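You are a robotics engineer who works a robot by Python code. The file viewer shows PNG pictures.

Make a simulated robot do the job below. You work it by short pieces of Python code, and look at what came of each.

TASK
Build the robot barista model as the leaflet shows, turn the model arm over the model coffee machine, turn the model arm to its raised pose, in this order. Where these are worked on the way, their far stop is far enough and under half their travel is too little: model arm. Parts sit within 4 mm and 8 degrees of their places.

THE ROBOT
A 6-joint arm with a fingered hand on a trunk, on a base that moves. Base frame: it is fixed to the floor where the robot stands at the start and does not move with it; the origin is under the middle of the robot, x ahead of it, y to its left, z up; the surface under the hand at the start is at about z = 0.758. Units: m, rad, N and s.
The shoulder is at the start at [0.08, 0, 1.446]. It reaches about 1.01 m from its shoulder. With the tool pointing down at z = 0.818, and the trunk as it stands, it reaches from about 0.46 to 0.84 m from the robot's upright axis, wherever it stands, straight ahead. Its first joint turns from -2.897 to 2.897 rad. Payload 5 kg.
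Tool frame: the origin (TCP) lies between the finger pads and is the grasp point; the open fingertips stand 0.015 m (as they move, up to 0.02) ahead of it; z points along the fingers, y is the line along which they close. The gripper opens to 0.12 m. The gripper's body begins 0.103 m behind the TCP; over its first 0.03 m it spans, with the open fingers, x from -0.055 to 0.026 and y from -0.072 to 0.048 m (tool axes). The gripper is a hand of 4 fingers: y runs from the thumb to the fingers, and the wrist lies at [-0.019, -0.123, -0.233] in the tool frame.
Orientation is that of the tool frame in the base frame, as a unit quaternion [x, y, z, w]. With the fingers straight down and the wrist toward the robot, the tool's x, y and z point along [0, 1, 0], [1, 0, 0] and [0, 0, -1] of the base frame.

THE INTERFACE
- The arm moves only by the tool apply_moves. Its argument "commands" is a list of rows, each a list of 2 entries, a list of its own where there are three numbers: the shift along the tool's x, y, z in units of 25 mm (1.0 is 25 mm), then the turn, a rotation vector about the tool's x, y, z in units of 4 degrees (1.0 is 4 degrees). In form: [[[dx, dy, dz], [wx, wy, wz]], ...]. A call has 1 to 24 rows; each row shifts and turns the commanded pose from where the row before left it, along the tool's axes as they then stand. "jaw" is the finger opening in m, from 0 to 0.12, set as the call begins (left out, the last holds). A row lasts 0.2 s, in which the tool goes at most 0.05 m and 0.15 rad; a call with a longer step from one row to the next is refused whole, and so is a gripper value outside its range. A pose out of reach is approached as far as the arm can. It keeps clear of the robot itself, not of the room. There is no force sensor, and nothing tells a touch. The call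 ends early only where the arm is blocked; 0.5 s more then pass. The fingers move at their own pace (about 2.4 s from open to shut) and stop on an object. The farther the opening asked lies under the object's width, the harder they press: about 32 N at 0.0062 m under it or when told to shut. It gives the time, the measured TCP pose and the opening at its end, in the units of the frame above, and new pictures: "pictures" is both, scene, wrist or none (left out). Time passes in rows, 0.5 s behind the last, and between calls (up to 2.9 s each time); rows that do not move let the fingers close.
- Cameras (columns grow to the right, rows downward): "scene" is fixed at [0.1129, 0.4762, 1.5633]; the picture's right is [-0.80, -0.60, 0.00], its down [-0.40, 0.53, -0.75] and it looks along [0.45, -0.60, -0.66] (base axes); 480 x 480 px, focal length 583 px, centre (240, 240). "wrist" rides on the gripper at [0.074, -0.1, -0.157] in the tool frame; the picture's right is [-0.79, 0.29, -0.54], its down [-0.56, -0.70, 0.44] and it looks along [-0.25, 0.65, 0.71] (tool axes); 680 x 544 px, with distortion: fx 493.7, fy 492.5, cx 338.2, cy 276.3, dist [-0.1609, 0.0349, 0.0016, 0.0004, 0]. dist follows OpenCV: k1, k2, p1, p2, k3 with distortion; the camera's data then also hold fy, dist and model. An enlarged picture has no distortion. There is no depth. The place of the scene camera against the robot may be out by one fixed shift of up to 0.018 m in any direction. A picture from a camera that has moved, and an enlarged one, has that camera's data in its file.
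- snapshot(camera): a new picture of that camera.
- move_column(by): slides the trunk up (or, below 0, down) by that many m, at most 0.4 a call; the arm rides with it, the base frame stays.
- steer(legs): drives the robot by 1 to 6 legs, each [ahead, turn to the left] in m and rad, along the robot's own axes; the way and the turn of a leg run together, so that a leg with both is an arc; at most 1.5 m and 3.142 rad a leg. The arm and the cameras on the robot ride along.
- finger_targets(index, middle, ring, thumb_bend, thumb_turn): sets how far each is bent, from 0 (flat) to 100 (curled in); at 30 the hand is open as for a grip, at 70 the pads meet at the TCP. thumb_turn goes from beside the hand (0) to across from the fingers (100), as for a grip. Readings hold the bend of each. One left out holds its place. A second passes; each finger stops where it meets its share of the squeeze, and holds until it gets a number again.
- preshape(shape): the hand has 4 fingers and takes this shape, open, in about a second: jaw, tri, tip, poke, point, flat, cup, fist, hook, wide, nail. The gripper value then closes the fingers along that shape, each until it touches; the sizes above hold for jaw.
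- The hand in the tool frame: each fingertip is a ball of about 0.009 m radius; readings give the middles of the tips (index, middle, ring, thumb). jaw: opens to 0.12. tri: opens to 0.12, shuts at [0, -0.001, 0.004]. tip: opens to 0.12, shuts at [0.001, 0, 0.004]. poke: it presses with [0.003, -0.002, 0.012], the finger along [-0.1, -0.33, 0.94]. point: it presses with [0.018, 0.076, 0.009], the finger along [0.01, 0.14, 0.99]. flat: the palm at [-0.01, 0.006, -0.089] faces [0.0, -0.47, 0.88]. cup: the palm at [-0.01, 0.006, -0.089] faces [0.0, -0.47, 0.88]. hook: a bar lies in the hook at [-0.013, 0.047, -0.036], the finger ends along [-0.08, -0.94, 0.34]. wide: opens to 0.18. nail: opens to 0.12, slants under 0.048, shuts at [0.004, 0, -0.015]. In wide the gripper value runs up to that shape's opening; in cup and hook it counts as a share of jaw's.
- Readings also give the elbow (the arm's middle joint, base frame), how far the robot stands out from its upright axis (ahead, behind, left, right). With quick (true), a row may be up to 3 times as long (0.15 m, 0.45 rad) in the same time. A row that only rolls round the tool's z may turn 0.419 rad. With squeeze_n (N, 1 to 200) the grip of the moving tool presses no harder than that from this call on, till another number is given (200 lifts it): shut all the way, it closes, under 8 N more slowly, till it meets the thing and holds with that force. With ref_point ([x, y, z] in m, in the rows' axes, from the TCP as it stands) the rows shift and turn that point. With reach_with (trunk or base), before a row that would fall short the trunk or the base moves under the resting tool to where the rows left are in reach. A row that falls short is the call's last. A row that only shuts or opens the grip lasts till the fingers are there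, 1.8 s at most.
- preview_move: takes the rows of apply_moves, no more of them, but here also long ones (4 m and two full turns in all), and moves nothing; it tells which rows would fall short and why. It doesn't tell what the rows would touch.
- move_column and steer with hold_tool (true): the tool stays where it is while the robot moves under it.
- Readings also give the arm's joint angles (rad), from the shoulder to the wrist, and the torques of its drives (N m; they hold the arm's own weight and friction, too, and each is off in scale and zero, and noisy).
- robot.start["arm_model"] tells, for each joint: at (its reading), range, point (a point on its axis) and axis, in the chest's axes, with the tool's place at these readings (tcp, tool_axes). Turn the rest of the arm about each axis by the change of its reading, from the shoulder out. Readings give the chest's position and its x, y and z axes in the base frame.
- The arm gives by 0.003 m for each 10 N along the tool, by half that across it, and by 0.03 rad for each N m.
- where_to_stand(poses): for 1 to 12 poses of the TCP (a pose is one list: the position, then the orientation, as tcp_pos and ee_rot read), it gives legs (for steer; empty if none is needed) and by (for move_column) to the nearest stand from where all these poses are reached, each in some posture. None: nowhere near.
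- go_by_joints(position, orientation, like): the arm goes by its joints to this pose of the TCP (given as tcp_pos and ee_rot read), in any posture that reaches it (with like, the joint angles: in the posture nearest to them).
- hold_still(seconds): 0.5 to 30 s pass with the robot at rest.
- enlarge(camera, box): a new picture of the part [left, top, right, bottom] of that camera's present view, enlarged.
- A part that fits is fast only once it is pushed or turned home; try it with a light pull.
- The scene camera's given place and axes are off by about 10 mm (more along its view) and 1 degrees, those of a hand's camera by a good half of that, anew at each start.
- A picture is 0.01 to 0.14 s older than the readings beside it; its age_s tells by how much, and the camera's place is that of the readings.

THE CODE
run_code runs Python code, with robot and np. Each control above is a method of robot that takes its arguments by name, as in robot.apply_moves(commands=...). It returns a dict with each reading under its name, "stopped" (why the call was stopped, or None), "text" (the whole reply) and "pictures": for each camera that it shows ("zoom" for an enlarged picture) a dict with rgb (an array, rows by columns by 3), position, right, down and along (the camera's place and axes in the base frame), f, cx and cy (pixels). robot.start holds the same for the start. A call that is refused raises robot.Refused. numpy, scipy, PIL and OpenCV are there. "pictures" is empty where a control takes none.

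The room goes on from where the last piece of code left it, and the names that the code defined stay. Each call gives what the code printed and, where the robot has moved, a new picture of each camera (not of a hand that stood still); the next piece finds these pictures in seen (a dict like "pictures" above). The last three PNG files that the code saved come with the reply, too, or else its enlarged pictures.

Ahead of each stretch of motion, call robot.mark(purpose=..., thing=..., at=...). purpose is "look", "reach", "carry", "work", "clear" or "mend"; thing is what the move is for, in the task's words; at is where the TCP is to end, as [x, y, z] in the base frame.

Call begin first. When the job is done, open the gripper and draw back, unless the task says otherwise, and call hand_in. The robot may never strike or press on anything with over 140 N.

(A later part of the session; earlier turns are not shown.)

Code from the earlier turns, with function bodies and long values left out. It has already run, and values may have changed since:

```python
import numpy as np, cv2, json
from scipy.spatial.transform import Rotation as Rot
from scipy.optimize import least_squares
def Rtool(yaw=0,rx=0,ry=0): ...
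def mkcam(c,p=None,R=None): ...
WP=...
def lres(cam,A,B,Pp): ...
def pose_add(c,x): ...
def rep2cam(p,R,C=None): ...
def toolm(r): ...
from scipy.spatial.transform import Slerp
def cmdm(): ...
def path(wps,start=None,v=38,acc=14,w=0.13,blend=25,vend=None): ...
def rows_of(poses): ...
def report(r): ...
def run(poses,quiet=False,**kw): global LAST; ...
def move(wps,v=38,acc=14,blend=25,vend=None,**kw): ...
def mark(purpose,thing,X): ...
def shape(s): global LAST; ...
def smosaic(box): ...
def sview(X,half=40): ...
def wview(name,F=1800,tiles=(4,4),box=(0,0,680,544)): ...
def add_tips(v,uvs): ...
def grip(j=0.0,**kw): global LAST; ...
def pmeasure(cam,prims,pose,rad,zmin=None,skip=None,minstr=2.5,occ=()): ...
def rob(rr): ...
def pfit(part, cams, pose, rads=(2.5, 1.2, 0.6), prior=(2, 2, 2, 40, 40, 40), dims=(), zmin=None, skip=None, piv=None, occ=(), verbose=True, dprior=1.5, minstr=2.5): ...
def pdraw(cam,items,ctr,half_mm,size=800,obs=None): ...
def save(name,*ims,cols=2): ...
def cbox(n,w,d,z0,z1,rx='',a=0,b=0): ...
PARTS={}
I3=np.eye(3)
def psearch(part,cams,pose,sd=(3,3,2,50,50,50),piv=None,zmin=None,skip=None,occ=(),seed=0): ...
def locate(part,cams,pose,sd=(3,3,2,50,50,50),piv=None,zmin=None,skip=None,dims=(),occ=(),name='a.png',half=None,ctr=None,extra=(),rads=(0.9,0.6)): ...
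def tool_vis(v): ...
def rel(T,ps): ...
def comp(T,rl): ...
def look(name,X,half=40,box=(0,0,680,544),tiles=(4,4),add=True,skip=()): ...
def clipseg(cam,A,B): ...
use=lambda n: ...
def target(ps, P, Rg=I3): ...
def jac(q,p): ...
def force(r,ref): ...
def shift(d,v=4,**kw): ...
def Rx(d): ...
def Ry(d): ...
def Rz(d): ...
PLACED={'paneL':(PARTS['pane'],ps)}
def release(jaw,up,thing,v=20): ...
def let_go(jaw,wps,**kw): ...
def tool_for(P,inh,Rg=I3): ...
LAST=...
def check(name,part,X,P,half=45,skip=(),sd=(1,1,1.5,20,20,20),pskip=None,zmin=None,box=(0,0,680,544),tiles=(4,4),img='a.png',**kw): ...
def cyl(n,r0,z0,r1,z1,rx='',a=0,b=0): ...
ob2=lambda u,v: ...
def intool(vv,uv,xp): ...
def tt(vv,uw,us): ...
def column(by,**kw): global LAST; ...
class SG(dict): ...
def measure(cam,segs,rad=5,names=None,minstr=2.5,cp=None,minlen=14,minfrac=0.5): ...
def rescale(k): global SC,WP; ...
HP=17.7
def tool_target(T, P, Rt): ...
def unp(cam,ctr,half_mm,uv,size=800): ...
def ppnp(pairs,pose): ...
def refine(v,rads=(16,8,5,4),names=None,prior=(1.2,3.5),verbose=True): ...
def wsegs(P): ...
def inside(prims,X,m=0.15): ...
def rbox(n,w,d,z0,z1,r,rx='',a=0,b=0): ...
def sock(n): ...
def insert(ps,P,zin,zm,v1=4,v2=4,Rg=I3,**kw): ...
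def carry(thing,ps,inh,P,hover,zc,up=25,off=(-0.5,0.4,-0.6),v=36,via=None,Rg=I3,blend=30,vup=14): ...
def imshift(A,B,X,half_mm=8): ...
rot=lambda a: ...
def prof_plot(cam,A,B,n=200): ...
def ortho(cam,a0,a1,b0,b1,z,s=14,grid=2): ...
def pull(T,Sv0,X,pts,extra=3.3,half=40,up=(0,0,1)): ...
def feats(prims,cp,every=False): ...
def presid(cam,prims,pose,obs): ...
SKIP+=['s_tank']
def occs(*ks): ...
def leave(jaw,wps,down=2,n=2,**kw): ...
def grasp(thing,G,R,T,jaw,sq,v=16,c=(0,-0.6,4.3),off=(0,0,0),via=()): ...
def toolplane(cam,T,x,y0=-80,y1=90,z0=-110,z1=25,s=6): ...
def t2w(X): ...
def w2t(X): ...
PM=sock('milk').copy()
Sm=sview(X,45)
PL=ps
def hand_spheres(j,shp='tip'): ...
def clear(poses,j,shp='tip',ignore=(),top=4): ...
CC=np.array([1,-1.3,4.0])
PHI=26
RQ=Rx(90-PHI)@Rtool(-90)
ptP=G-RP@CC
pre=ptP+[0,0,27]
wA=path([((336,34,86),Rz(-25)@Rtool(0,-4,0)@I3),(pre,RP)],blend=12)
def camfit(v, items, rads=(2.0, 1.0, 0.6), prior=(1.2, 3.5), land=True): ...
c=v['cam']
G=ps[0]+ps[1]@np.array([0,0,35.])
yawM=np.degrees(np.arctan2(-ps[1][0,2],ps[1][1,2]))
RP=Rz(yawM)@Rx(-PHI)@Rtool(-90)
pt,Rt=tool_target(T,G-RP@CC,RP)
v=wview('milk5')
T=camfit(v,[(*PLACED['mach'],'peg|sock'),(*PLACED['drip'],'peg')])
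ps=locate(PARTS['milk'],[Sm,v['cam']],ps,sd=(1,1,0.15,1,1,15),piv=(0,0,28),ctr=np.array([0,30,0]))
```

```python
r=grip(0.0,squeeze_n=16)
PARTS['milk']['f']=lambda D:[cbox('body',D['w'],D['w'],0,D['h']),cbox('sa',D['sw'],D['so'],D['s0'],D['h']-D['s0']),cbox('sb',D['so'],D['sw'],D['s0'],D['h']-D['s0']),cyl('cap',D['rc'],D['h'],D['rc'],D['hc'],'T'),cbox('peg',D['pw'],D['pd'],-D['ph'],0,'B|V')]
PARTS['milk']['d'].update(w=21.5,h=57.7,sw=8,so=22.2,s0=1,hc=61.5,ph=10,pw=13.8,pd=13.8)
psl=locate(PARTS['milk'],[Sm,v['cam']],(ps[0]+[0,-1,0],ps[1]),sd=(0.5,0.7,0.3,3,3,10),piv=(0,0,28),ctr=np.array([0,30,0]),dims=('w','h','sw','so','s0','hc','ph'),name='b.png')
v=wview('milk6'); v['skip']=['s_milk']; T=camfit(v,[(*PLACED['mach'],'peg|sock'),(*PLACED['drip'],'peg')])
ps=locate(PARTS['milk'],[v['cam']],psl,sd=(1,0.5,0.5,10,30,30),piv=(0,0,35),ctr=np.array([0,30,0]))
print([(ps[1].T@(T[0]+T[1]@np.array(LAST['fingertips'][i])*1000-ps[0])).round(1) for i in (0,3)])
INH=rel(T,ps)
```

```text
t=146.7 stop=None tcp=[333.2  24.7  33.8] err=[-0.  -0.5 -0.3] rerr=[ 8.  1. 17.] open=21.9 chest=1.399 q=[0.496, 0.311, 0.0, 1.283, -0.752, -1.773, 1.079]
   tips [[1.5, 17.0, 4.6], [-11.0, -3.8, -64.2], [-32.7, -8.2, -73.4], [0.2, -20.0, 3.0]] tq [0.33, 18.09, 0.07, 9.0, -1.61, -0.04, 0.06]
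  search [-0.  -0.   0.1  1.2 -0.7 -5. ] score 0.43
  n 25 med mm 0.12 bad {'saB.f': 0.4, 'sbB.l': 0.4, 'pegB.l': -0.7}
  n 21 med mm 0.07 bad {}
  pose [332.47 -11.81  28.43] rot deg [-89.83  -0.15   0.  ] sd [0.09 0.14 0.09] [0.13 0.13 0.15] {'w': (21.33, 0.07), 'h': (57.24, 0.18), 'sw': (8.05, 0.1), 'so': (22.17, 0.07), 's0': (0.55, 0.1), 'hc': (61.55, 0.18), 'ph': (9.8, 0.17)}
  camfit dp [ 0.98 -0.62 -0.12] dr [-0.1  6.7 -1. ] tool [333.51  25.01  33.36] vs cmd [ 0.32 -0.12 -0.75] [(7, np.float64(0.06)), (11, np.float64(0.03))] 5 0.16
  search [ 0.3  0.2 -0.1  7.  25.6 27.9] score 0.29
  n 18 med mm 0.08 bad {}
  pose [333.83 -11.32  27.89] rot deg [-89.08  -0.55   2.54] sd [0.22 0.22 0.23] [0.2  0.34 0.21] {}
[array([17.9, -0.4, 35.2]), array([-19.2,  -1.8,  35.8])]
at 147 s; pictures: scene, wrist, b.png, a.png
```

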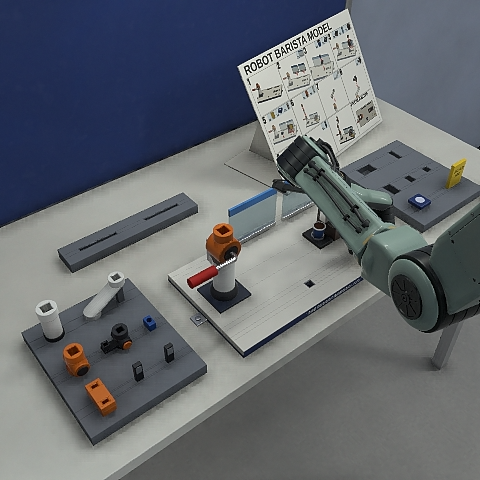

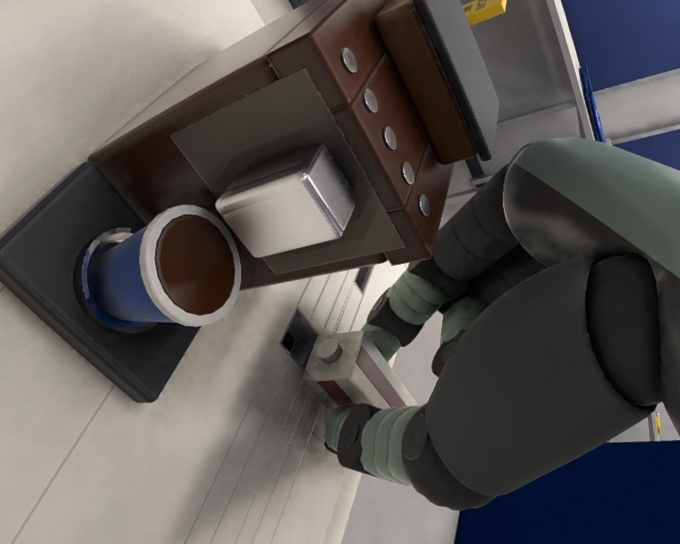

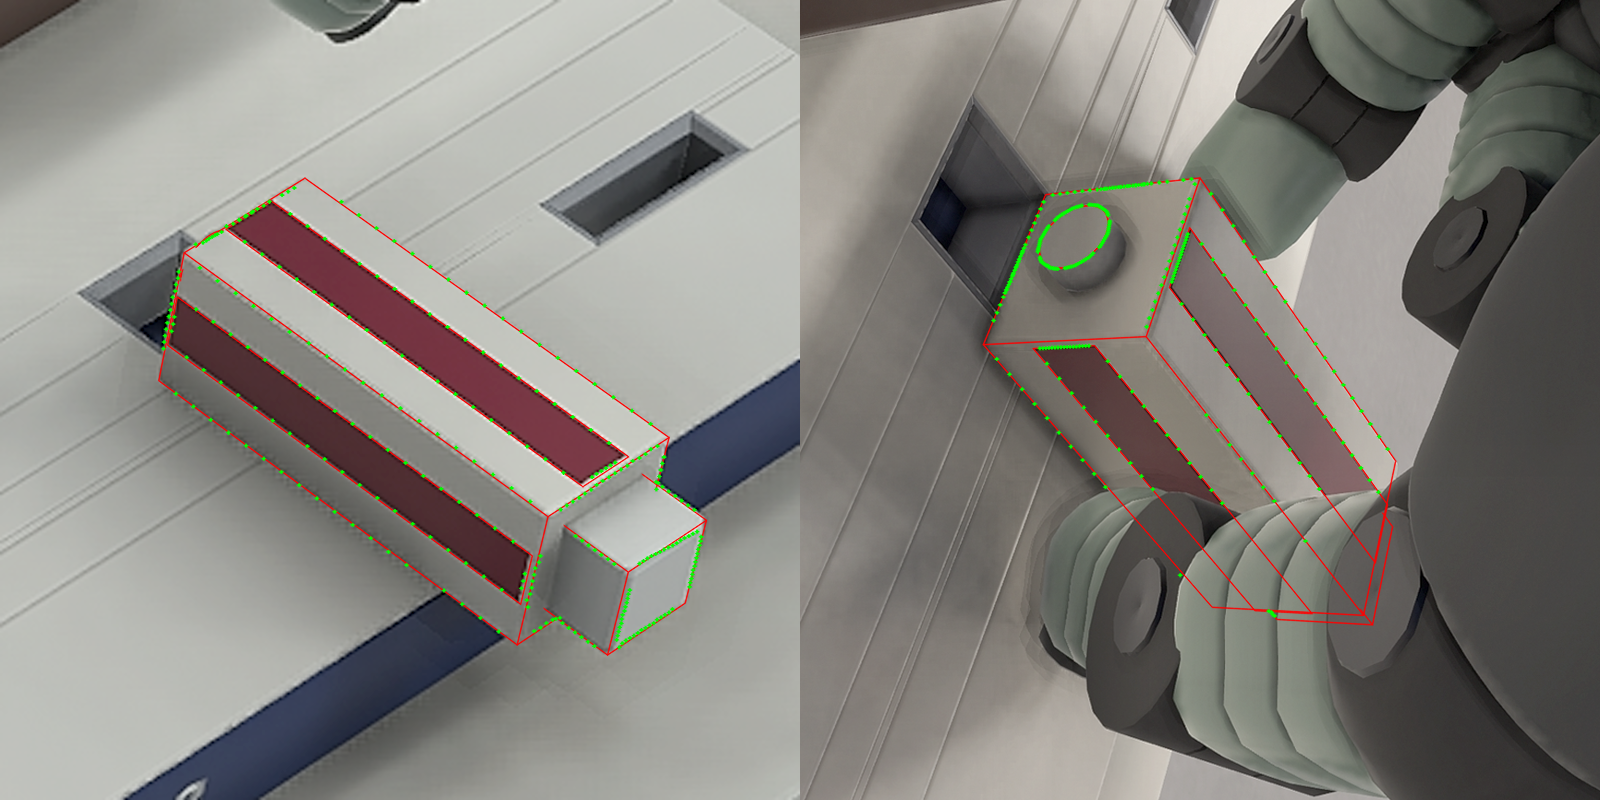

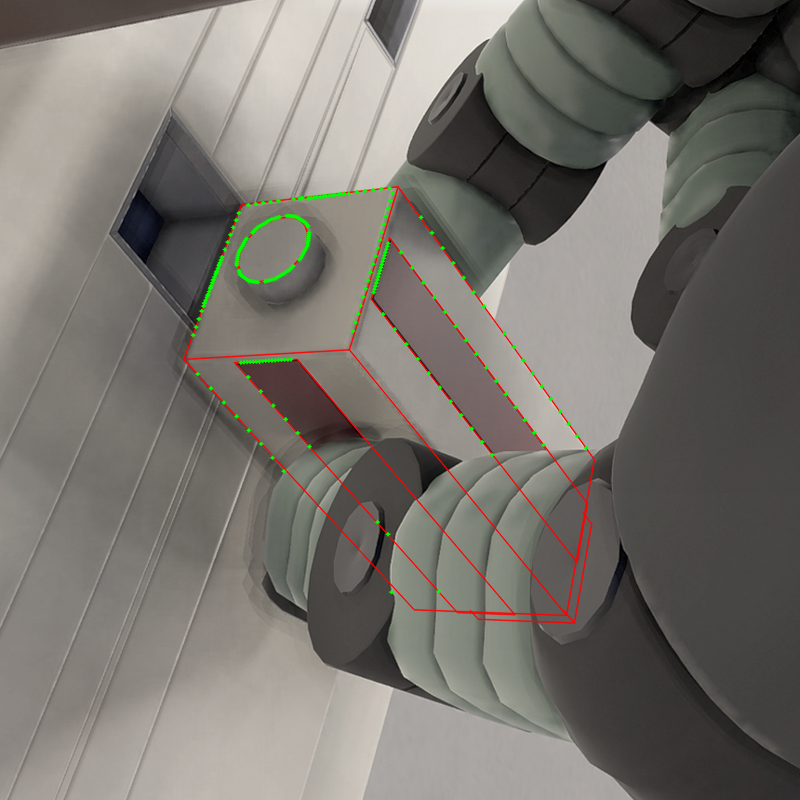

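```python
p,R=cmdm(); ptQ,RQ=tool_for(PM+[0,0,16],INH); print(ptQ,np.degrees(Rot.from_matrix(RQ@Rtool(-90).T).as_rotvec()))
Rmid=Slerp([0,1],Rot.from_matrix([R,RQ]))(0.55).as_matrix()
wB=path([(p+[0,0,18],R,12),((334.5,42,76),Rmid),(ptQ+[0,0,2],RQ)],blend=8,v=30); clear(wB,16)
low=min((comp(w_,INH)[0]+np.array([[sx*7,sy*7,-10] for sx in(-1,1) for sy in(-1,1)])@comp(w_,INH)[1].T)[:,2].min() for w_ in wB[3:]); print('peg low',low)
pv=robot.preview_move(commands=rows_of(wB+[(ptQ-[0,0,34],RQ)]))['text']; print(pv)
if 'every row' in pv:
    mark('mend','milk carton',ptQ-[0,0,16]); r=run(wB); ref=LAST
    v,Sv,T=look('milk7',PM+[0,0,45],45,add=False,skip=['s_milk'])
    T=camfit(v,[(*PLACED['mach'],'peg|sock'),(*PLACED['drip'],'peg')])
    ps=locate(PARTS['milk'],[Sv,v['cam']],comp(T,INH),sd=(1,1,1,50,30,30),piv=(0,0,35))
    print(rel(T,ps)[0],INH[0])
```

```text
[335.7217  48.3732  70.1056] [63.4622  0.9106 -1.6247]
  clearance [('plate', (12.5, 'index', 0)), ('hop', (15.3, 'palm', 0)), ('mach', (16.8, 'palm', 0)), ('tank', (22.1, 'palm', 0))] rows 16
peg low 25.269151494236926
every row is in reach
fingertips at the last pose, as now bent (base frame): [[0.434, -0.364, 0.776], [0.374, -0.328, 0.795], [0.358, -0.319, 0.78], [0.441, -0.328, 0.776]]
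t=150.3 stop=None tcp=[335.2  48.6  72.5] err=[-0.6  0.2  0.4] rerr=[12. -4. 19.] open=20.3 chest=1.399 q=[0.796, -0.297, 0.0, 1.691, -0.595, -0.237, 1.939]
   tips [[2.0, 16.8, 5.3], [-10.8, -2.4, -68.7], [-33.0, -3.5, -77.9], [0.2, -20.0, 3.0]] tq [0.37, 5.83, -0.14, 10.26, -0.57, 1.7, -0.06]
milk7 n 31 med 0.4 bad {'plateT.f#0': 3.4, 'trT.l#0': -1.8, 'trT.l#1': -2.0, 'trT.l#2': -2.4, 'qR.b#2': 1.6} dp [-0.33  0.96  0.95] dr [-3.3  3.5 -4.1] sd [0.12 0.09 0.1  0.38 0.14 0.17]
  tool vis [335.31  48.07  72.74] vs cmd [-0.42 -0.3   0.63] [ 4.5 -0.3 17.8]
  camfit dp [-0.18  1.06  0.98] dr [-3.5  3.6 -4.2] tool [335.45  48.12  72.74] vs cmd [-0.27 -0.25  0.63] [(9, np.float64(0.21)), (9, np.float64(0.05))] 31 0.42
  search [ 0.   0.5 -0.5 -7.8 33.7  7.9] score 0.34
  n 25 med mm 0.08 bad {'pegV.fl': -0.5}
  n 19 med mm 0.05 bad {'bodyV.fl': -0.5}
  pose [333.15  53.33  36.07] rot deg [0.01 2.07 1.87] sd [0.18 0.17 0.2 ] [0.12 0.13 0.26] {}
[-30.6039  -1.3067  20.9393] [-30.3956   0.0919  20.6423]
at 150 s; pictures: scene, wrist, a.png
```

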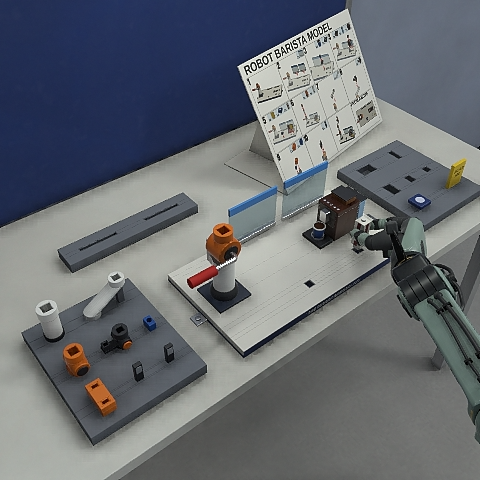

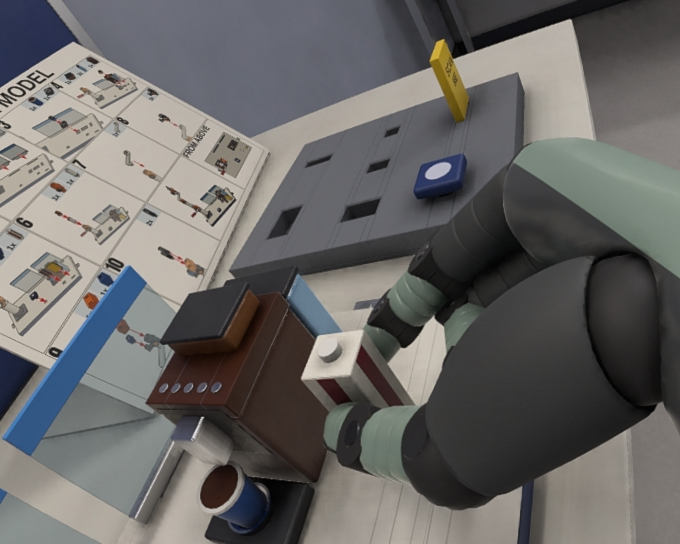

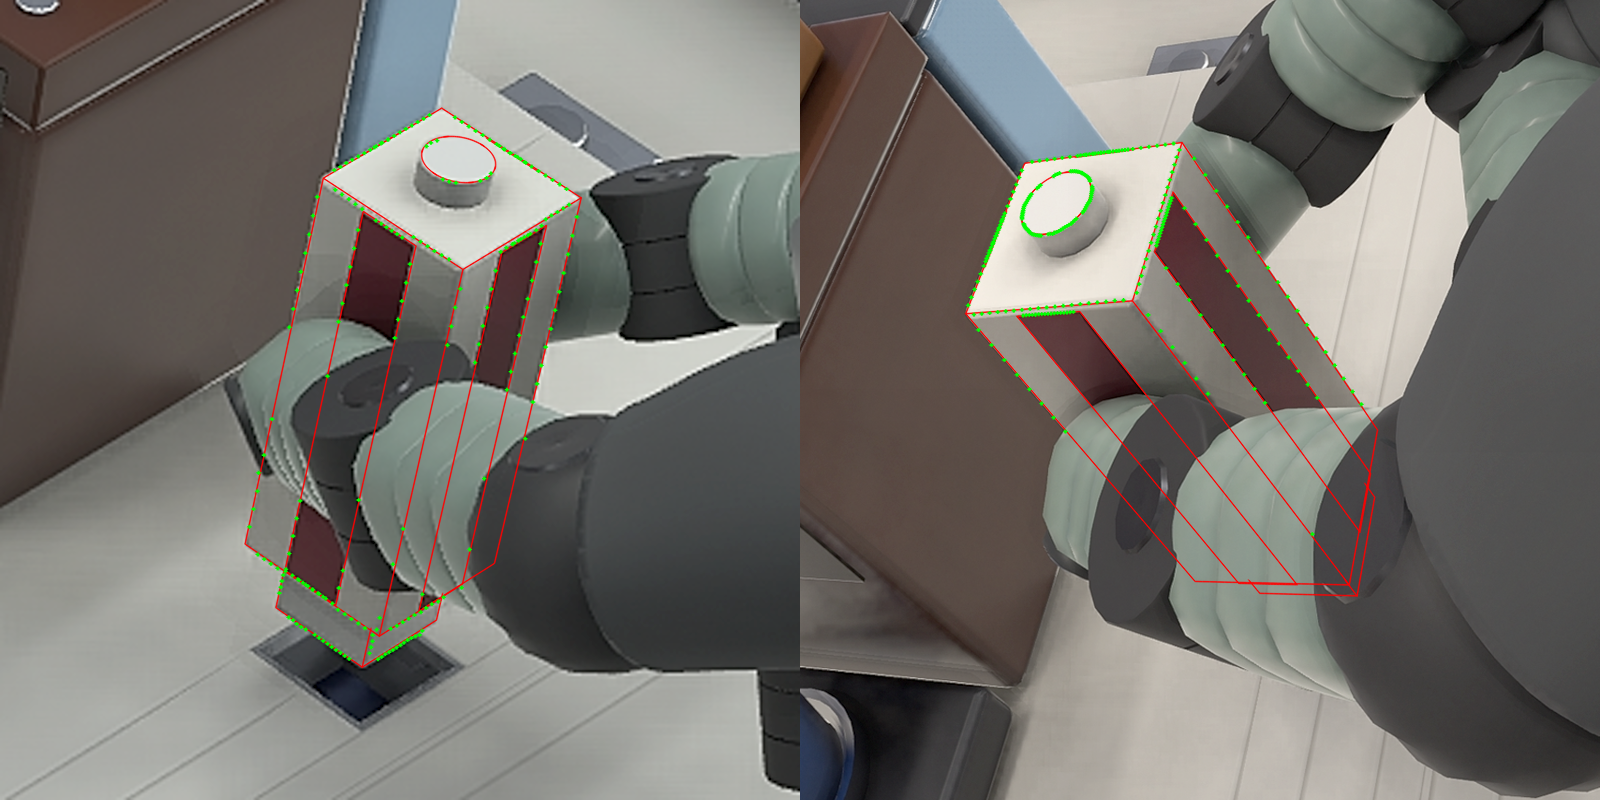

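```python
mark('work','milk carton',target(ps,PM)[0])
r=insert(ps,PM,-9,12.5,squeeze_n=24); print(force(r,ref).round(1))
v,Sv,T=look('milk8',PM+[0,0,35],45,add=False,skip=['s_milk'])
ps=locate(PARTS['milk'],[Sv,v['cam']],(PM,I3),sd=(1,1,2,25,25,25),zmin=HP+0.5)
```

```text
t=152.1 stop=None tcp=[335.2  47.5  52.1] err=[-0.8 -0.8  7.3] rerr=[18. -1. 15.] open=19.1 chest=1.3993 q=[0.75, -0.278, 0.0, 1.588, -1.173, -0.237, 2.527]
   tips [[4.2, 15.3, 5.2], [-10.8, -2.4, -68.7], [-33.0, -3.5, -77.9], [3.0, -18.5, 3.5]] tq [-0.35, 1.42, -0.45, 2.95, -0.46, -0.48, -0.64]
[-5.8 -2.9 15.4]
milk8 n 27 med 0.22 bad {'trT.b#1': -1.9, 'trT.l#3': -1.8} dp [0.32 0.64 0.17] dr [ 1.9 -3.5 -1.7] sd [0.13 0.08 0.1  0.39 0.14 0.19]
  tool vis [336.97  47.76  50.47] vs cmd [ 0.96 -0.5   5.67] [18.2 -5.5 16.9]
  search [ 1.6  0.3 -1.5 -6.2  2.5  5.5] score 0.23
  n 16 med mm 0.39 bad {'bodyT.f': 0.4, 'bodyT.b': -0.6, 'bodyV.fr': 0.4, 'bodyV.bl': 0.4, 'saT.b': -0.7, 'saV.fl': 0.5, 'saV.fr': 0.6, 'sbV.fl': 0.4, 'sbV.bl': 0.4, 'capT.1': -0.5, 'capT.3': 0.5}
  n 18 med mm 0.06 bad {}
  pose [338.03  55.15  15.69] rot deg [ 0.81 -0.88 -0.12] sd [0.43 0.36 0.29] [0.19 0.23 0.34] {}
at 152 s; pictures: scene, wrist, a.png
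```

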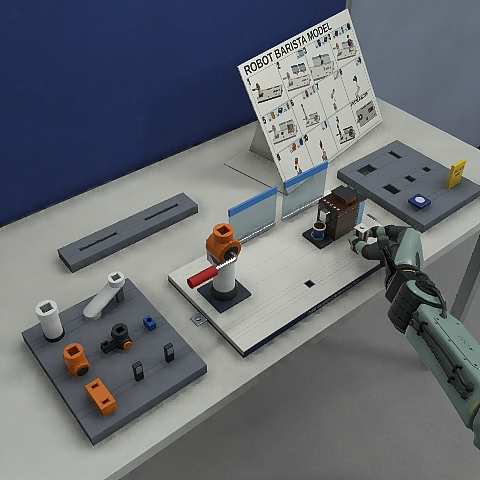

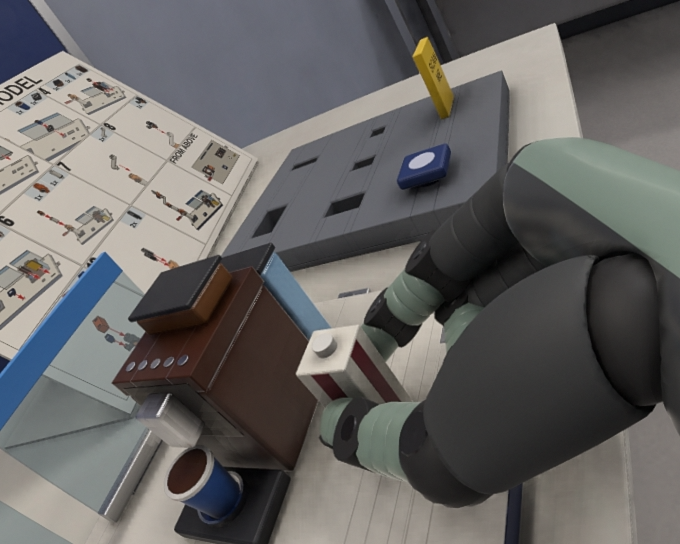

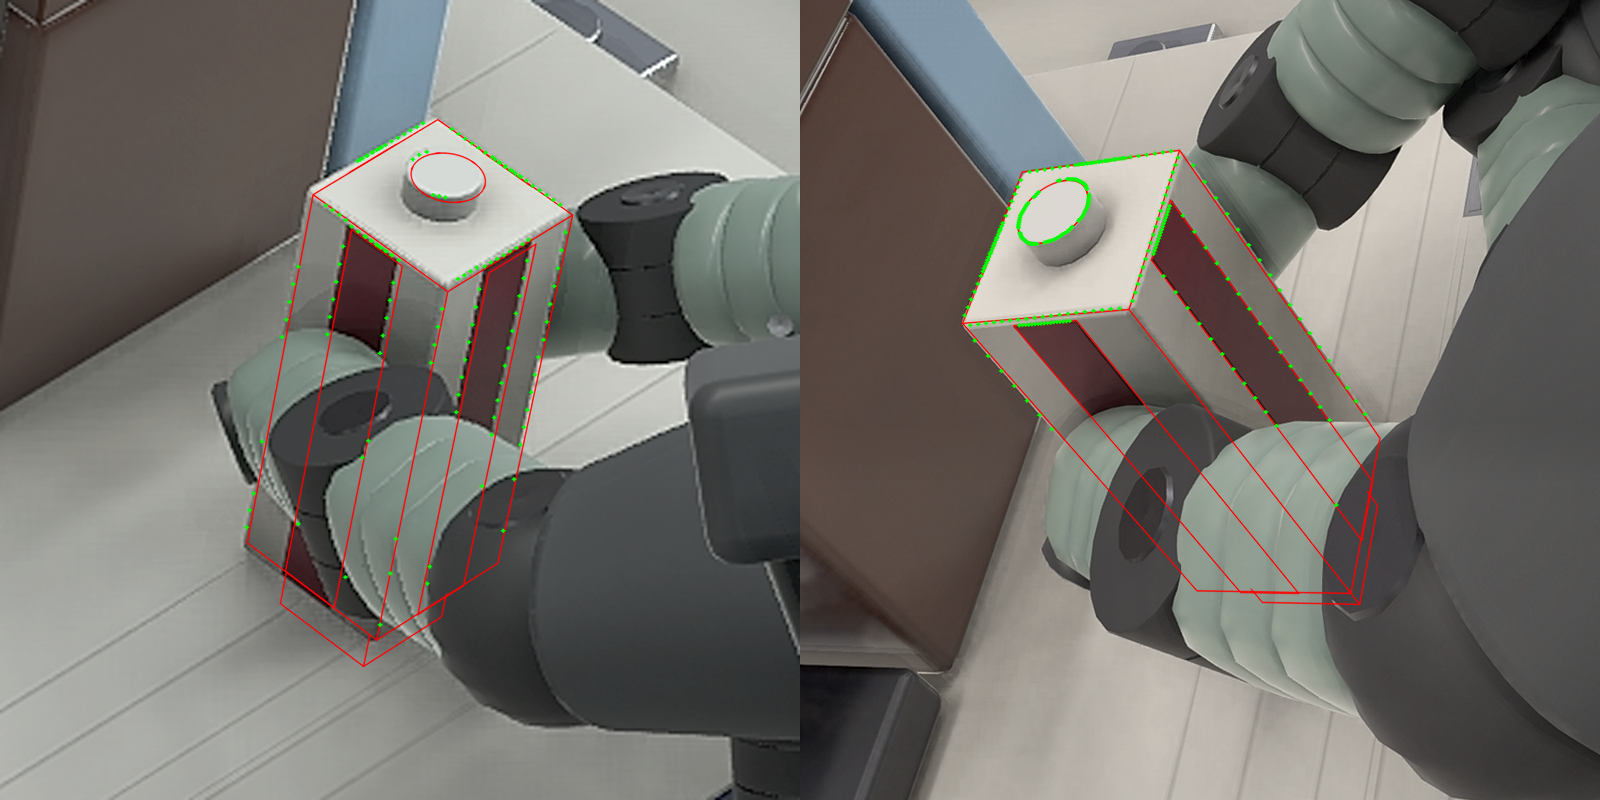

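```python
T=camfit(v,[(*PLACED['mach'],'peg|sock'),(*PLACED['drip'],'peg')])
ps=locate(PARTS['milk'],[Sv],(PM,I3),sd=(0.4,0.4,2,25,25,25),zmin=HP+0.5,name='b.png')
SvP=Sv
if abs(ps[0][2]-HP)<1.0:
    T=(toolm(LAST)[0]-[0,0,0.5],T[1])
    S2=pull(T,SvP,PM+[0,0,35],[PM+(-10,10,57),PM+(0,0,61),PM+(-10,10,2)],extra=4.5,half=45)
    ps2=locate(PARTS['milk'],[S2],ps,sd=(0.4,0.4,2,25,25,25),zmin=HP+0.5)
```

```text
camfit dp [-0.62  1.39  0.37] dr [ 0.7 -3.9 -3.2] tool [336.23  48.19  50.6 ] vs cmd [ 0.22 -0.07  5.79] [(8, np.float64(0.39)), (7, np.float64(0.26))] 30 0.37
  search [-0.1  0.   0.7 -0.8 -1.4  2.5] score 0.35
  n 20 med mm 0.1 bad {'bodyT.f': -0.4, 'bodyT.l': -0.4}
  pose [334.76  53.23  18.39] rot deg [-0.04 -0.19  0.13] sd [0.32 0.25 0.41] [0.25 0.26 0.47] {}
t=153.1 stop=None tcp=[336.4  49.1  56.1] err=[0.3 0.9 0. ] rerr=[11.  4. 14.] open=17.5 chest=1.3997 q=[0.747, -0.286, 0.0, 1.621, -1.058, -0.258, 2.409]
   tips [[4.2, 15.3, 5.2], [-10.8, -2.4, -68.7], [-33.0, -3.5, -77.9], [2.1, -18.5, 2.8]] tq [0.84, 6.66, -0.4, 10.77, -0.88, 0.76, -0.08]
  force [-4.5  0.7  0.2]
  image shift mm [([0.25, -2.36], 0.992), None, ([0.8, -0.35], 0.917)]
  search [  0.1   0.1   3.8   3.  -11.8  20.8] score 0.34
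  n 21 med mm 0.09 bad {'bodyT.f': -0.4, 'bodyT.l': -0.4}
  pose [334.78  53.35  22.29] rot deg [ 0.27 -0.94  1.54] sd [0.32 0.25 0.42] [0.26 0.28 0.46] {}
at 153 s; pictures: scene, wrist, b.png, a.png
```

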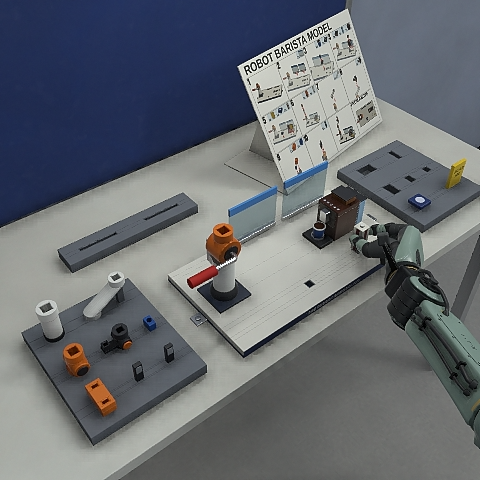

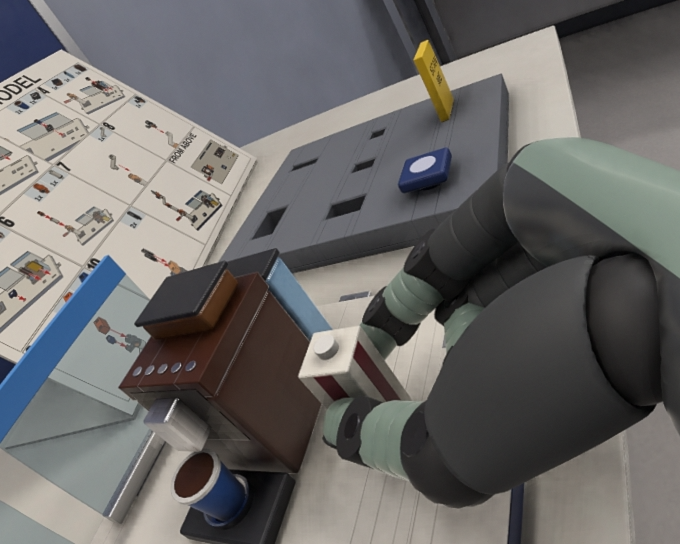

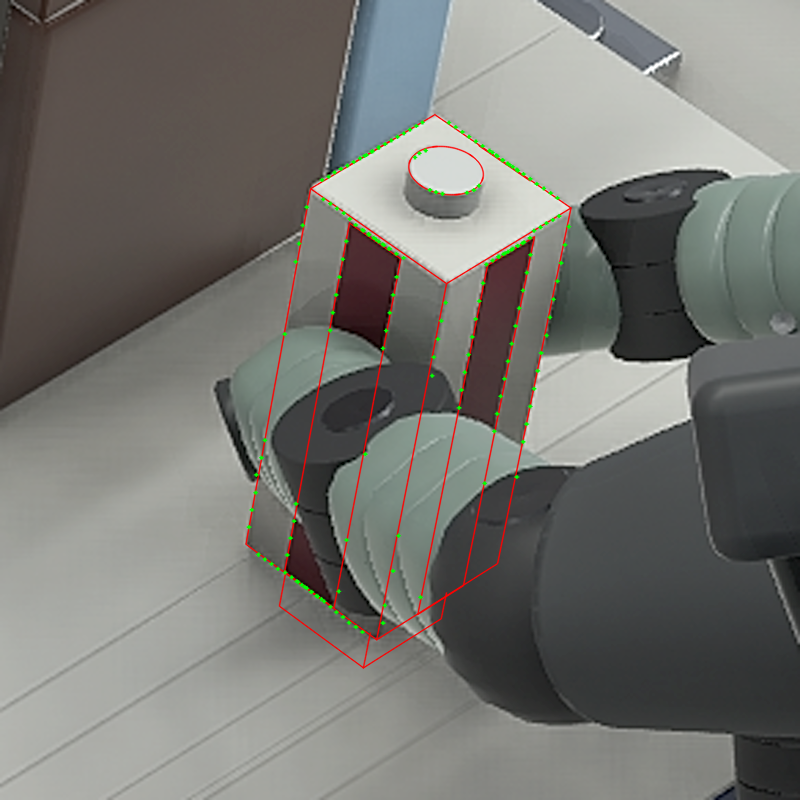

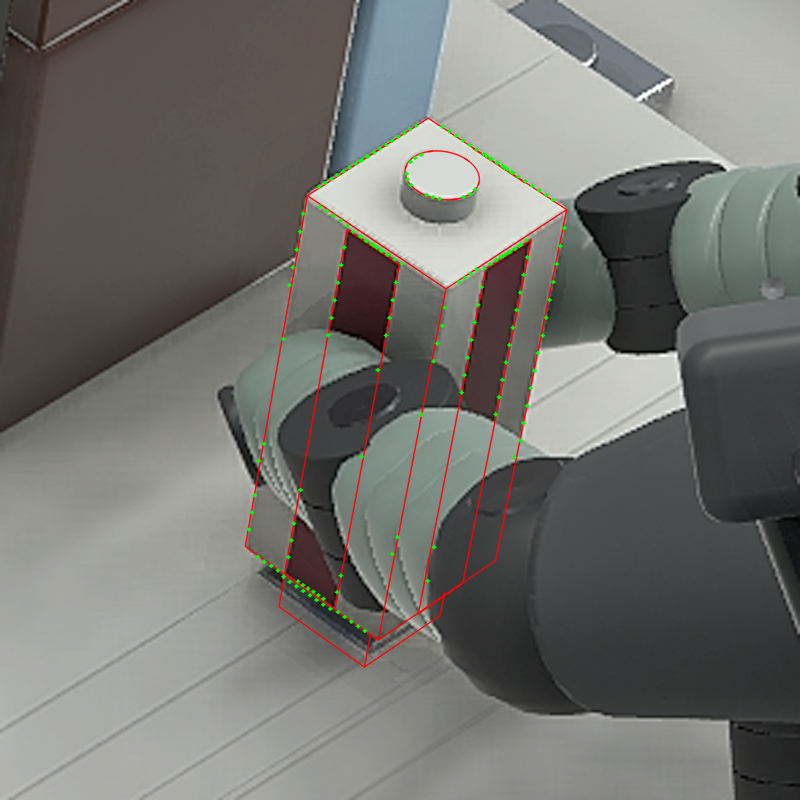

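```python
ps=ps2
mark('mend','milk carton',target(ps,PM)[0])
t1=target(ps,PM+[0,0,12]); t2=target(ps,PM+[0,0,-13.5])
move([(*t1,6)],vend=2)
r=move([(*t2,5)],vend=2,squeeze_n=30); print(force(r,ref).round(1))
Sv=sview(PM+[0,0,35],45)
ps=locate(PARTS['milk'],[Sv],(PM,I3),sd=(0.4,0.4,2,25,25,25),zmin=HP+0.5)
print(imshift(SvP,Sv,[PM+(-10,10,57),PM+(10,10,57),PM+(-10,10,2)]))
```

```text
t=154.0 stop=None tcp=[337.6  50.   63.4] err=[ 1.   1.7 -0.1] rerr=[10. -5. 15.] open=17.5 chest=1.3997 q=[0.726, -0.288, 0.0, 1.655, -1.004, -0.318, 2.367]
   tips [[1.7, 16.3, 5.3], [-11.3, -2.8, -69.2], [-32.7, -5.0, -77.9], [-1.1, -17.3, 3.2]] tq [-0.04, 6.46, -0.53, 10.28, -0.91, 1.15, -0.01]
t=155.7 stop=None tcp=[336.6  49.6  50.7] err=[-0.   1.3 12.7] rerr=[ 26. -10.  22.] open=17.6 chest=1.4 q=[0.735, -0.272, 0.0, 1.581, -1.19, -0.269, 2.56]
   tips [[3.0, 14.8, 3.2], [-11.1, -2.5, -68.5], [-33.2, -4.3, -77.7], [4.5, -19.1, 3.0]] tq [-0.26, -3.37, -0.38, -3.31, -0.16, -1.53, -1.04]
[-7.1 -3.3 26.4]
  search [ -0.   -0.    0.8  -7.7   2.8 -25.8] score 0.35
  n 20 med mm 0.09 bad {'bodyT.l': -0.4}
  pose [334.77  53.3   18.4 ] rot deg [-0.37  0.43 -1.63] sd [0.32 0.25 0.42] [0.26 0.27 0.48] {}
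[([0.07, -0.61], 0.993), ([0.24, -0.45], 0.972), ([0.09, -0.28], 0.992)]
at 156 s; pictures: scene, wrist, a.png
```

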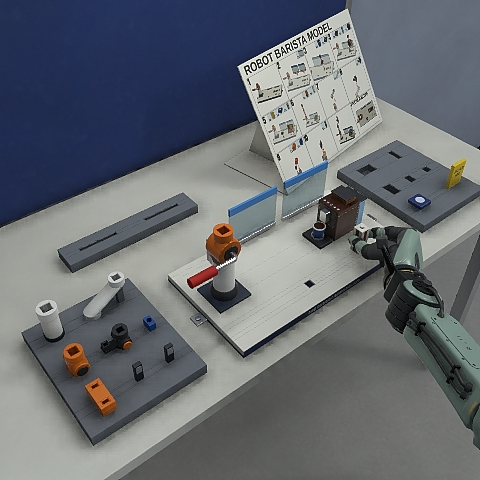

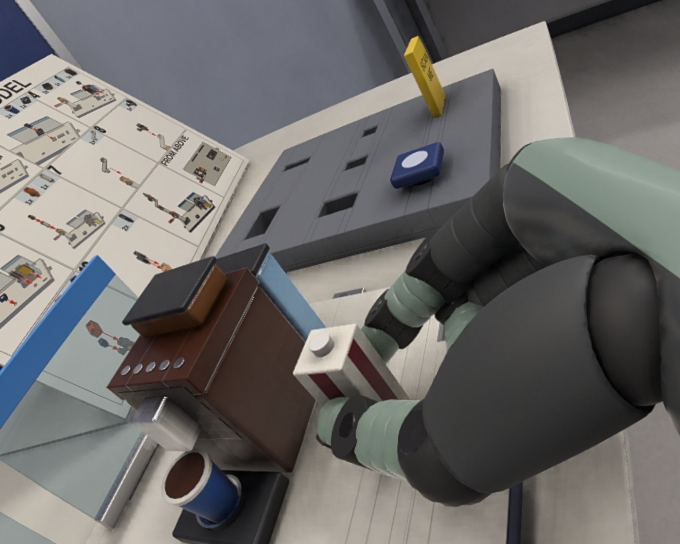

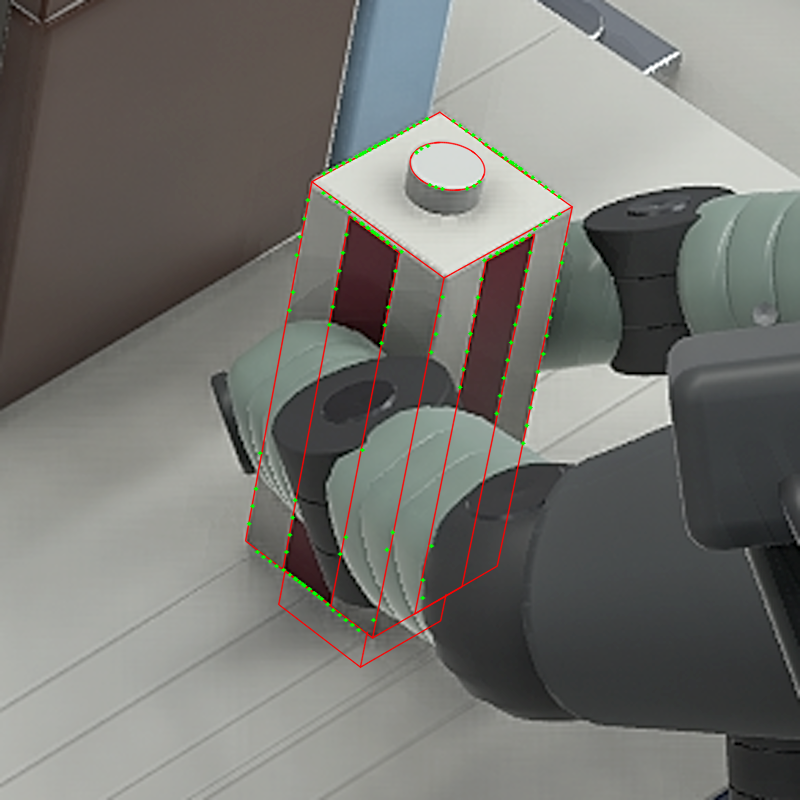

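```python
SvP=Sv; ps0=ps
p,R=cmdm(); mark('work','milk carton',(p[0],p[1],55.3))
r=shift([0,0,55.3-p[2]],v=6); print(force(r,ref).round(1))
S2=sview(PM+[0,0,35],45)
ps2=locate(PARTS['milk'],[S2],ps,sd=(0.4,0.4,2,25,25,25),zmin=HP+0.5)
print(imshift(SvP,S2,[PM+(-10,10,57),PM+(10,10,57),PM+(-10,10,2)]))
```

```text
t=156.8 stop=None tcp=[335.2  48.9  57. ] err=[-1.4  0.6  1.7] rerr=[ 8. -3. 19.] open=16.2 chest=1.3989 q=[0.728, -0.281, 0.0, 1.627, -1.047, -0.302, 2.414]
   tips [[2.1, 14.5, 4.3], [-10.9, -1.9, -70.6], [-33.0, -5.3, -78.4], [1.9, -18.9, 3.1]] tq [0.68, 7.1, -0.84, 10.72, -0.72, 0.79, -0.09]
[-4.9 -0.6  1.1]
  search [  0.    0.2   3.4 -13.3  -8.7  -7. ] score 0.33
  n 21 med mm 0.1 bad {'bodyT.l': -0.4}
  pose [334.82  53.42  21.73] rot deg [-1.16 -0.16 -1.89] sd [0.32 0.25 0.41] [0.24 0.27 0.47] {}
[([-0.5, -2.69], 0.992), ([-0.5, -2.95], 0.982), ([0.42, -1.13], 0.949)]
at 157 s; pictures: scene, wrist, a.png
```

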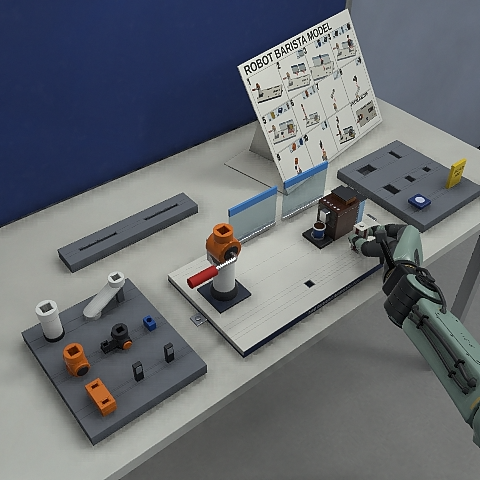

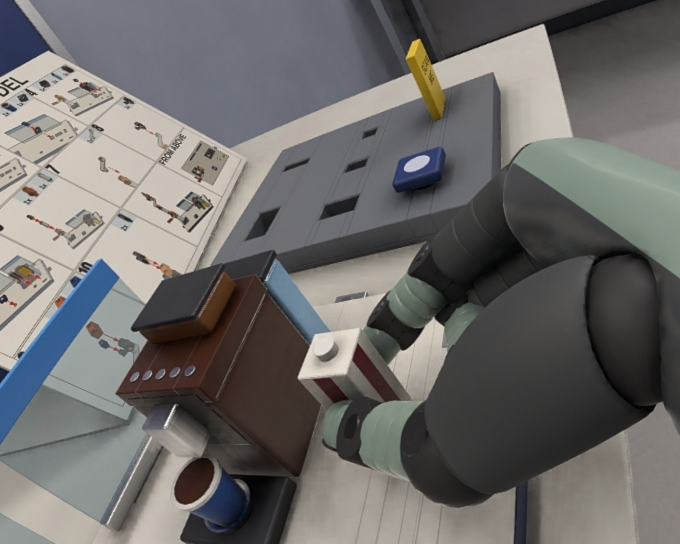

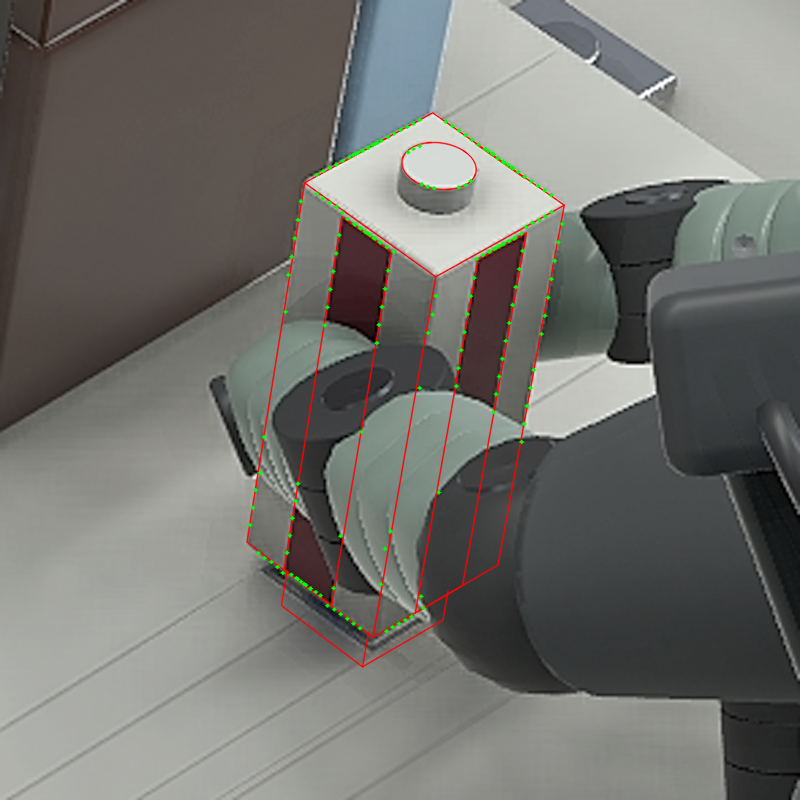

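```python
ps=ps2; PMs=PM+[0,0,0.7]
mark('mend','milk carton',target(ps,PM)[0])
r=shift([0,0,18],v=8,squeeze_n=24); ref=LAST
v,Sv,T=look('milk9',PM+[0,0,45],45,add=False,skip=['s_milk'])
T=camfit(v,[(*PLACED['mach'],'peg|sock'),(*PLACED['drip'],'peg')])
ps=locate(PARTS['milk'],[Sv,v['cam']],(ps[0]+[0,0,18],ps[1]),sd=(1,1,1,30,30,30),piv=(0,0,35))
print(cmdm()[0]-ps[0])
```

```text
t=157.8 stop=None tcp=[335.7  48.   73.8] err=[-0.8 -0.3  0.5] rerr=[ 9. -2. 19.] open=19.0 chest=1.399 q=[0.726, -0.298, 0.0, 1.695, -0.915, -0.333, 2.276]
   tips [[2.2, 15.8, 4.9], [-10.9, -1.9, -70.6], [-33.0, -5.3, -78.4], [1.9, -19.0, 3.7]] tq [0.53, 6.16, -0.63, 10.4, -0.78, 1.21, -0.02]
milk9 n 32 med 0.38 bad {'plateT.f#0': 3.3, 'plateT.b#3': -1.5, 'trT.l#1': -2.0, 'trT.l#2': -2.4, 'qR.f#3': 1.5} dp [-0.99  0.04  0.02] dr [ 0.1 -0.6 -2.1] sd [0.13 0.1  0.1  0.4  0.14 0.19]
  tool vis [335.77  47.76  74.87] vs cmd [-0.79 -0.53  1.57] [ 4.1 -3.2 17.2]
  camfit dp [-0.86  0.14  0.11] dr [-0.3 -0.5 -1.9] tool [335.87  47.83  74.91] vs cmd [-0.68 -0.46  1.61] [(9, np.float64(0.12)), (8, np.float64(0.06))] 32 0.46
  search [ 0.6 -0.5 -0.2 -5.6 14.8 -2. ] score 0.32
  n 25 med mm 0.11 bad {'pegV.fl': -0.4}
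  n 18 med mm 0.03 bad {}
  pose [334.43  52.42  39.89] rot deg [-1.44  0.84 -2.01] sd [0.22 0.19 0.23] [0.11 0.12 0.28] {}
[ 2.1254 -4.125  33.4134]
at 158 s; pictures: scene, wrist, a.png
```

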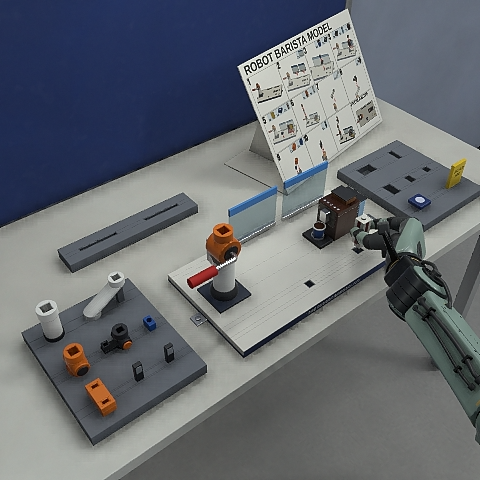

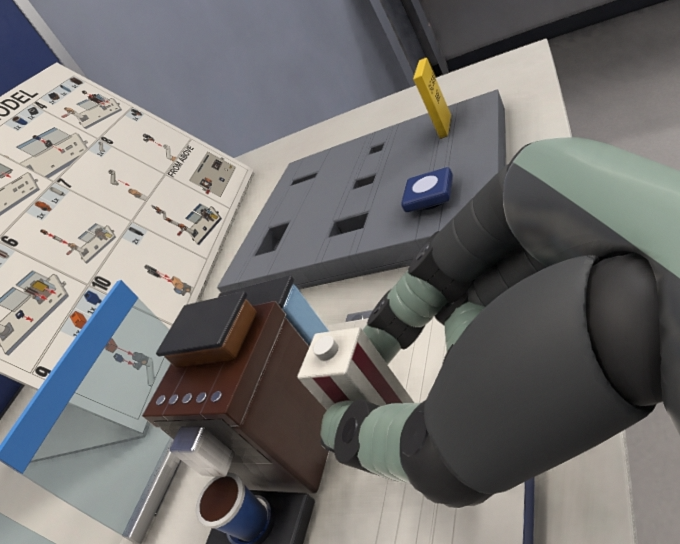

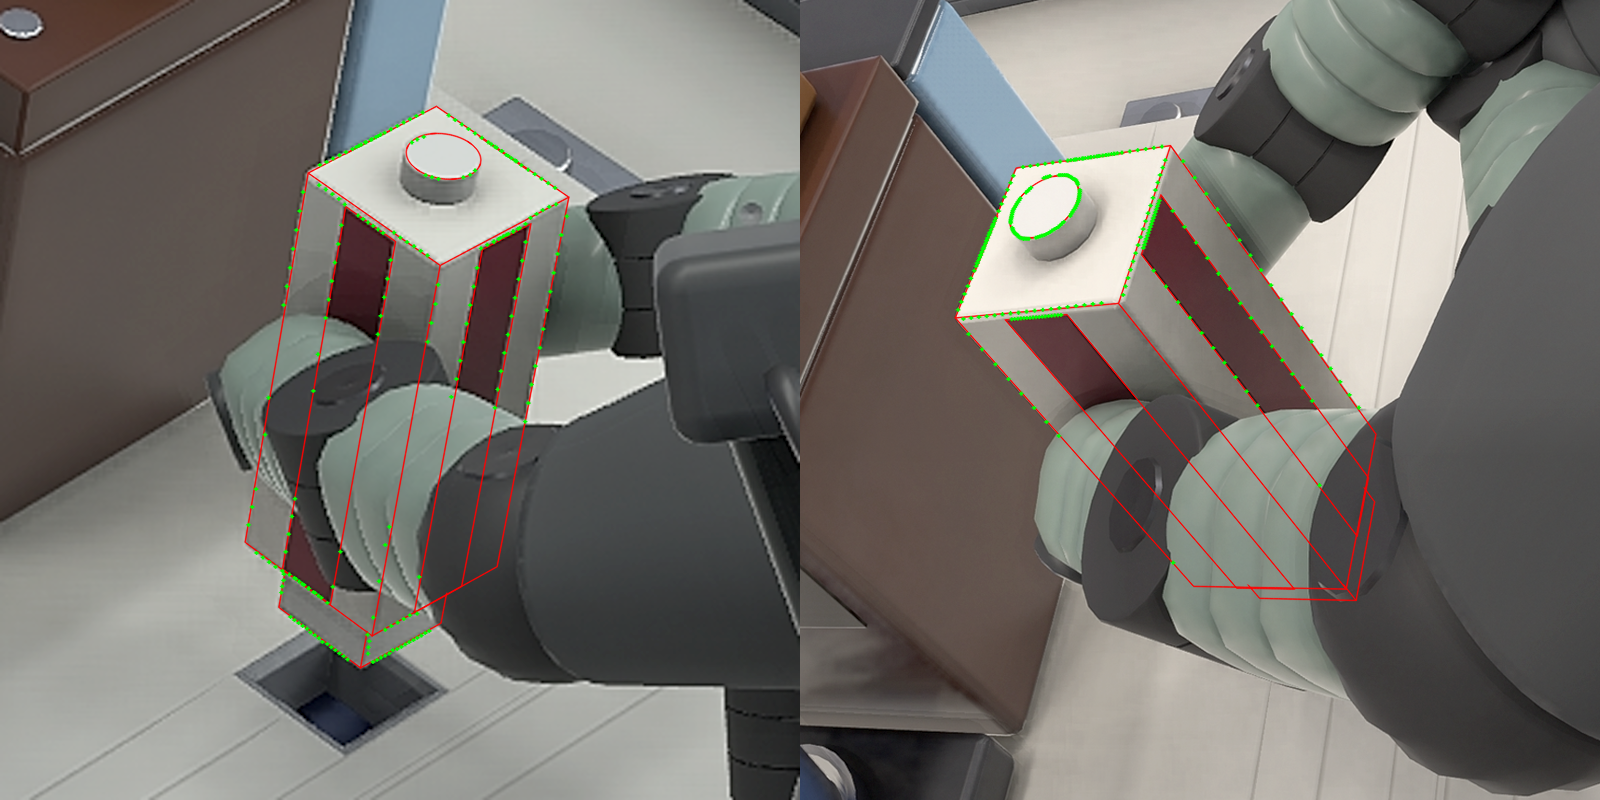

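```python
mark('work','milk carton',target(ps,PM)[0])
r=insert(ps,PM,-9,12.5,v1=6); print(force(r,ref).round(1))
neutral=target(ps,PM)[0][2] if False else cmdm()[0][2]+9.5
SvP=sview(PM+[0,0,35],45)
ps=locate(PARTS['milk'],[SvP],(PM,I3),sd=(0.4,0.4,2,25,25,25),zmin=HP+0.5,name='b.png')
p,R=cmdm(); r=shift([0,0,neutral+1.4-p[2]],v=5); print(force(r,ref).round(1))
S2=sview(PM+[0,0,35],45)
ps2=locate(PARTS['milk'],[S2],ps,sd=(0.4,0.4,2,25,25,25),zmin=HP+0.5)
print(imshift(SvP,S2,[PM+(-10,10,57),PM+(10,10,57),PM+(-10,10,2)]))
```

```text
t=159.7 stop=None tcp=[336.6  48.5  48.6] err=[-0.1  0.1  6.5] rerr=[16. -4. 19.] open=20.2 chest=1.3996 q=[0.77, -0.274, 0.0, 1.566, -1.264, -0.195, 2.621]
   tips [[3.9, 15.1, 3.8], [-10.9, -2.3, -69.1], [-33.5, -4.5, -78.3], [5.1, -19.7, 3.2]] tq [-0.46, 2.63, -0.51, 3.43, -0.54, -0.27, -0.5]
[-4.7 -4.1 14.4]
  search [-0.   0.1  0.6 -2.8  5.   1.3] score 0.35
  n 20 med mm 0.09 bad {'bodyT.l': -0.4}
  pose [334.82  53.32  18.41] rot deg [-0.03  0.24  0.23] sd [0.32 0.25 0.41] [0.25 0.26 0.46] {}
t=160.9 stop=None tcp=[335.9  50.4  54. ] err=[-0.8  2.   1. ] rerr=[ 7.  1. 16.] open=17.7 chest=1.3982 q=[0.763, -0.281, 0.0, 1.595, -1.138, -0.215, 2.496]
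   tips [[6.2, 16.1, 5.1], [-10.9, -2.3, -69.1], [-33.1, -4.5, -77.5], [4.4, -19.2, 3.1]] tq [0.35, 6.91, -0.57, 10.87, -0.66, 0.5, -0.07]
[-3.4 -0.6  1. ]
  search [  0.1  -0.    2.6 -21.3   8.8 -15. ] score 0.33
  n 19 med mm 0.07 bad {'bodyT.l': -0.4}
  pose [334.82  53.39  21.07] rot deg [-1.07  0.67 -0.88] sd [0.32 0.25 0.41] [0.27 0.28 0.51] {}
[([-0.11, -2.8], 0.992), ([-0.03, -2.88], 0.981), ([0.7, -2.02], 0.957)]
at 161 s; pictures: scene, wrist, b.png, a.png
```

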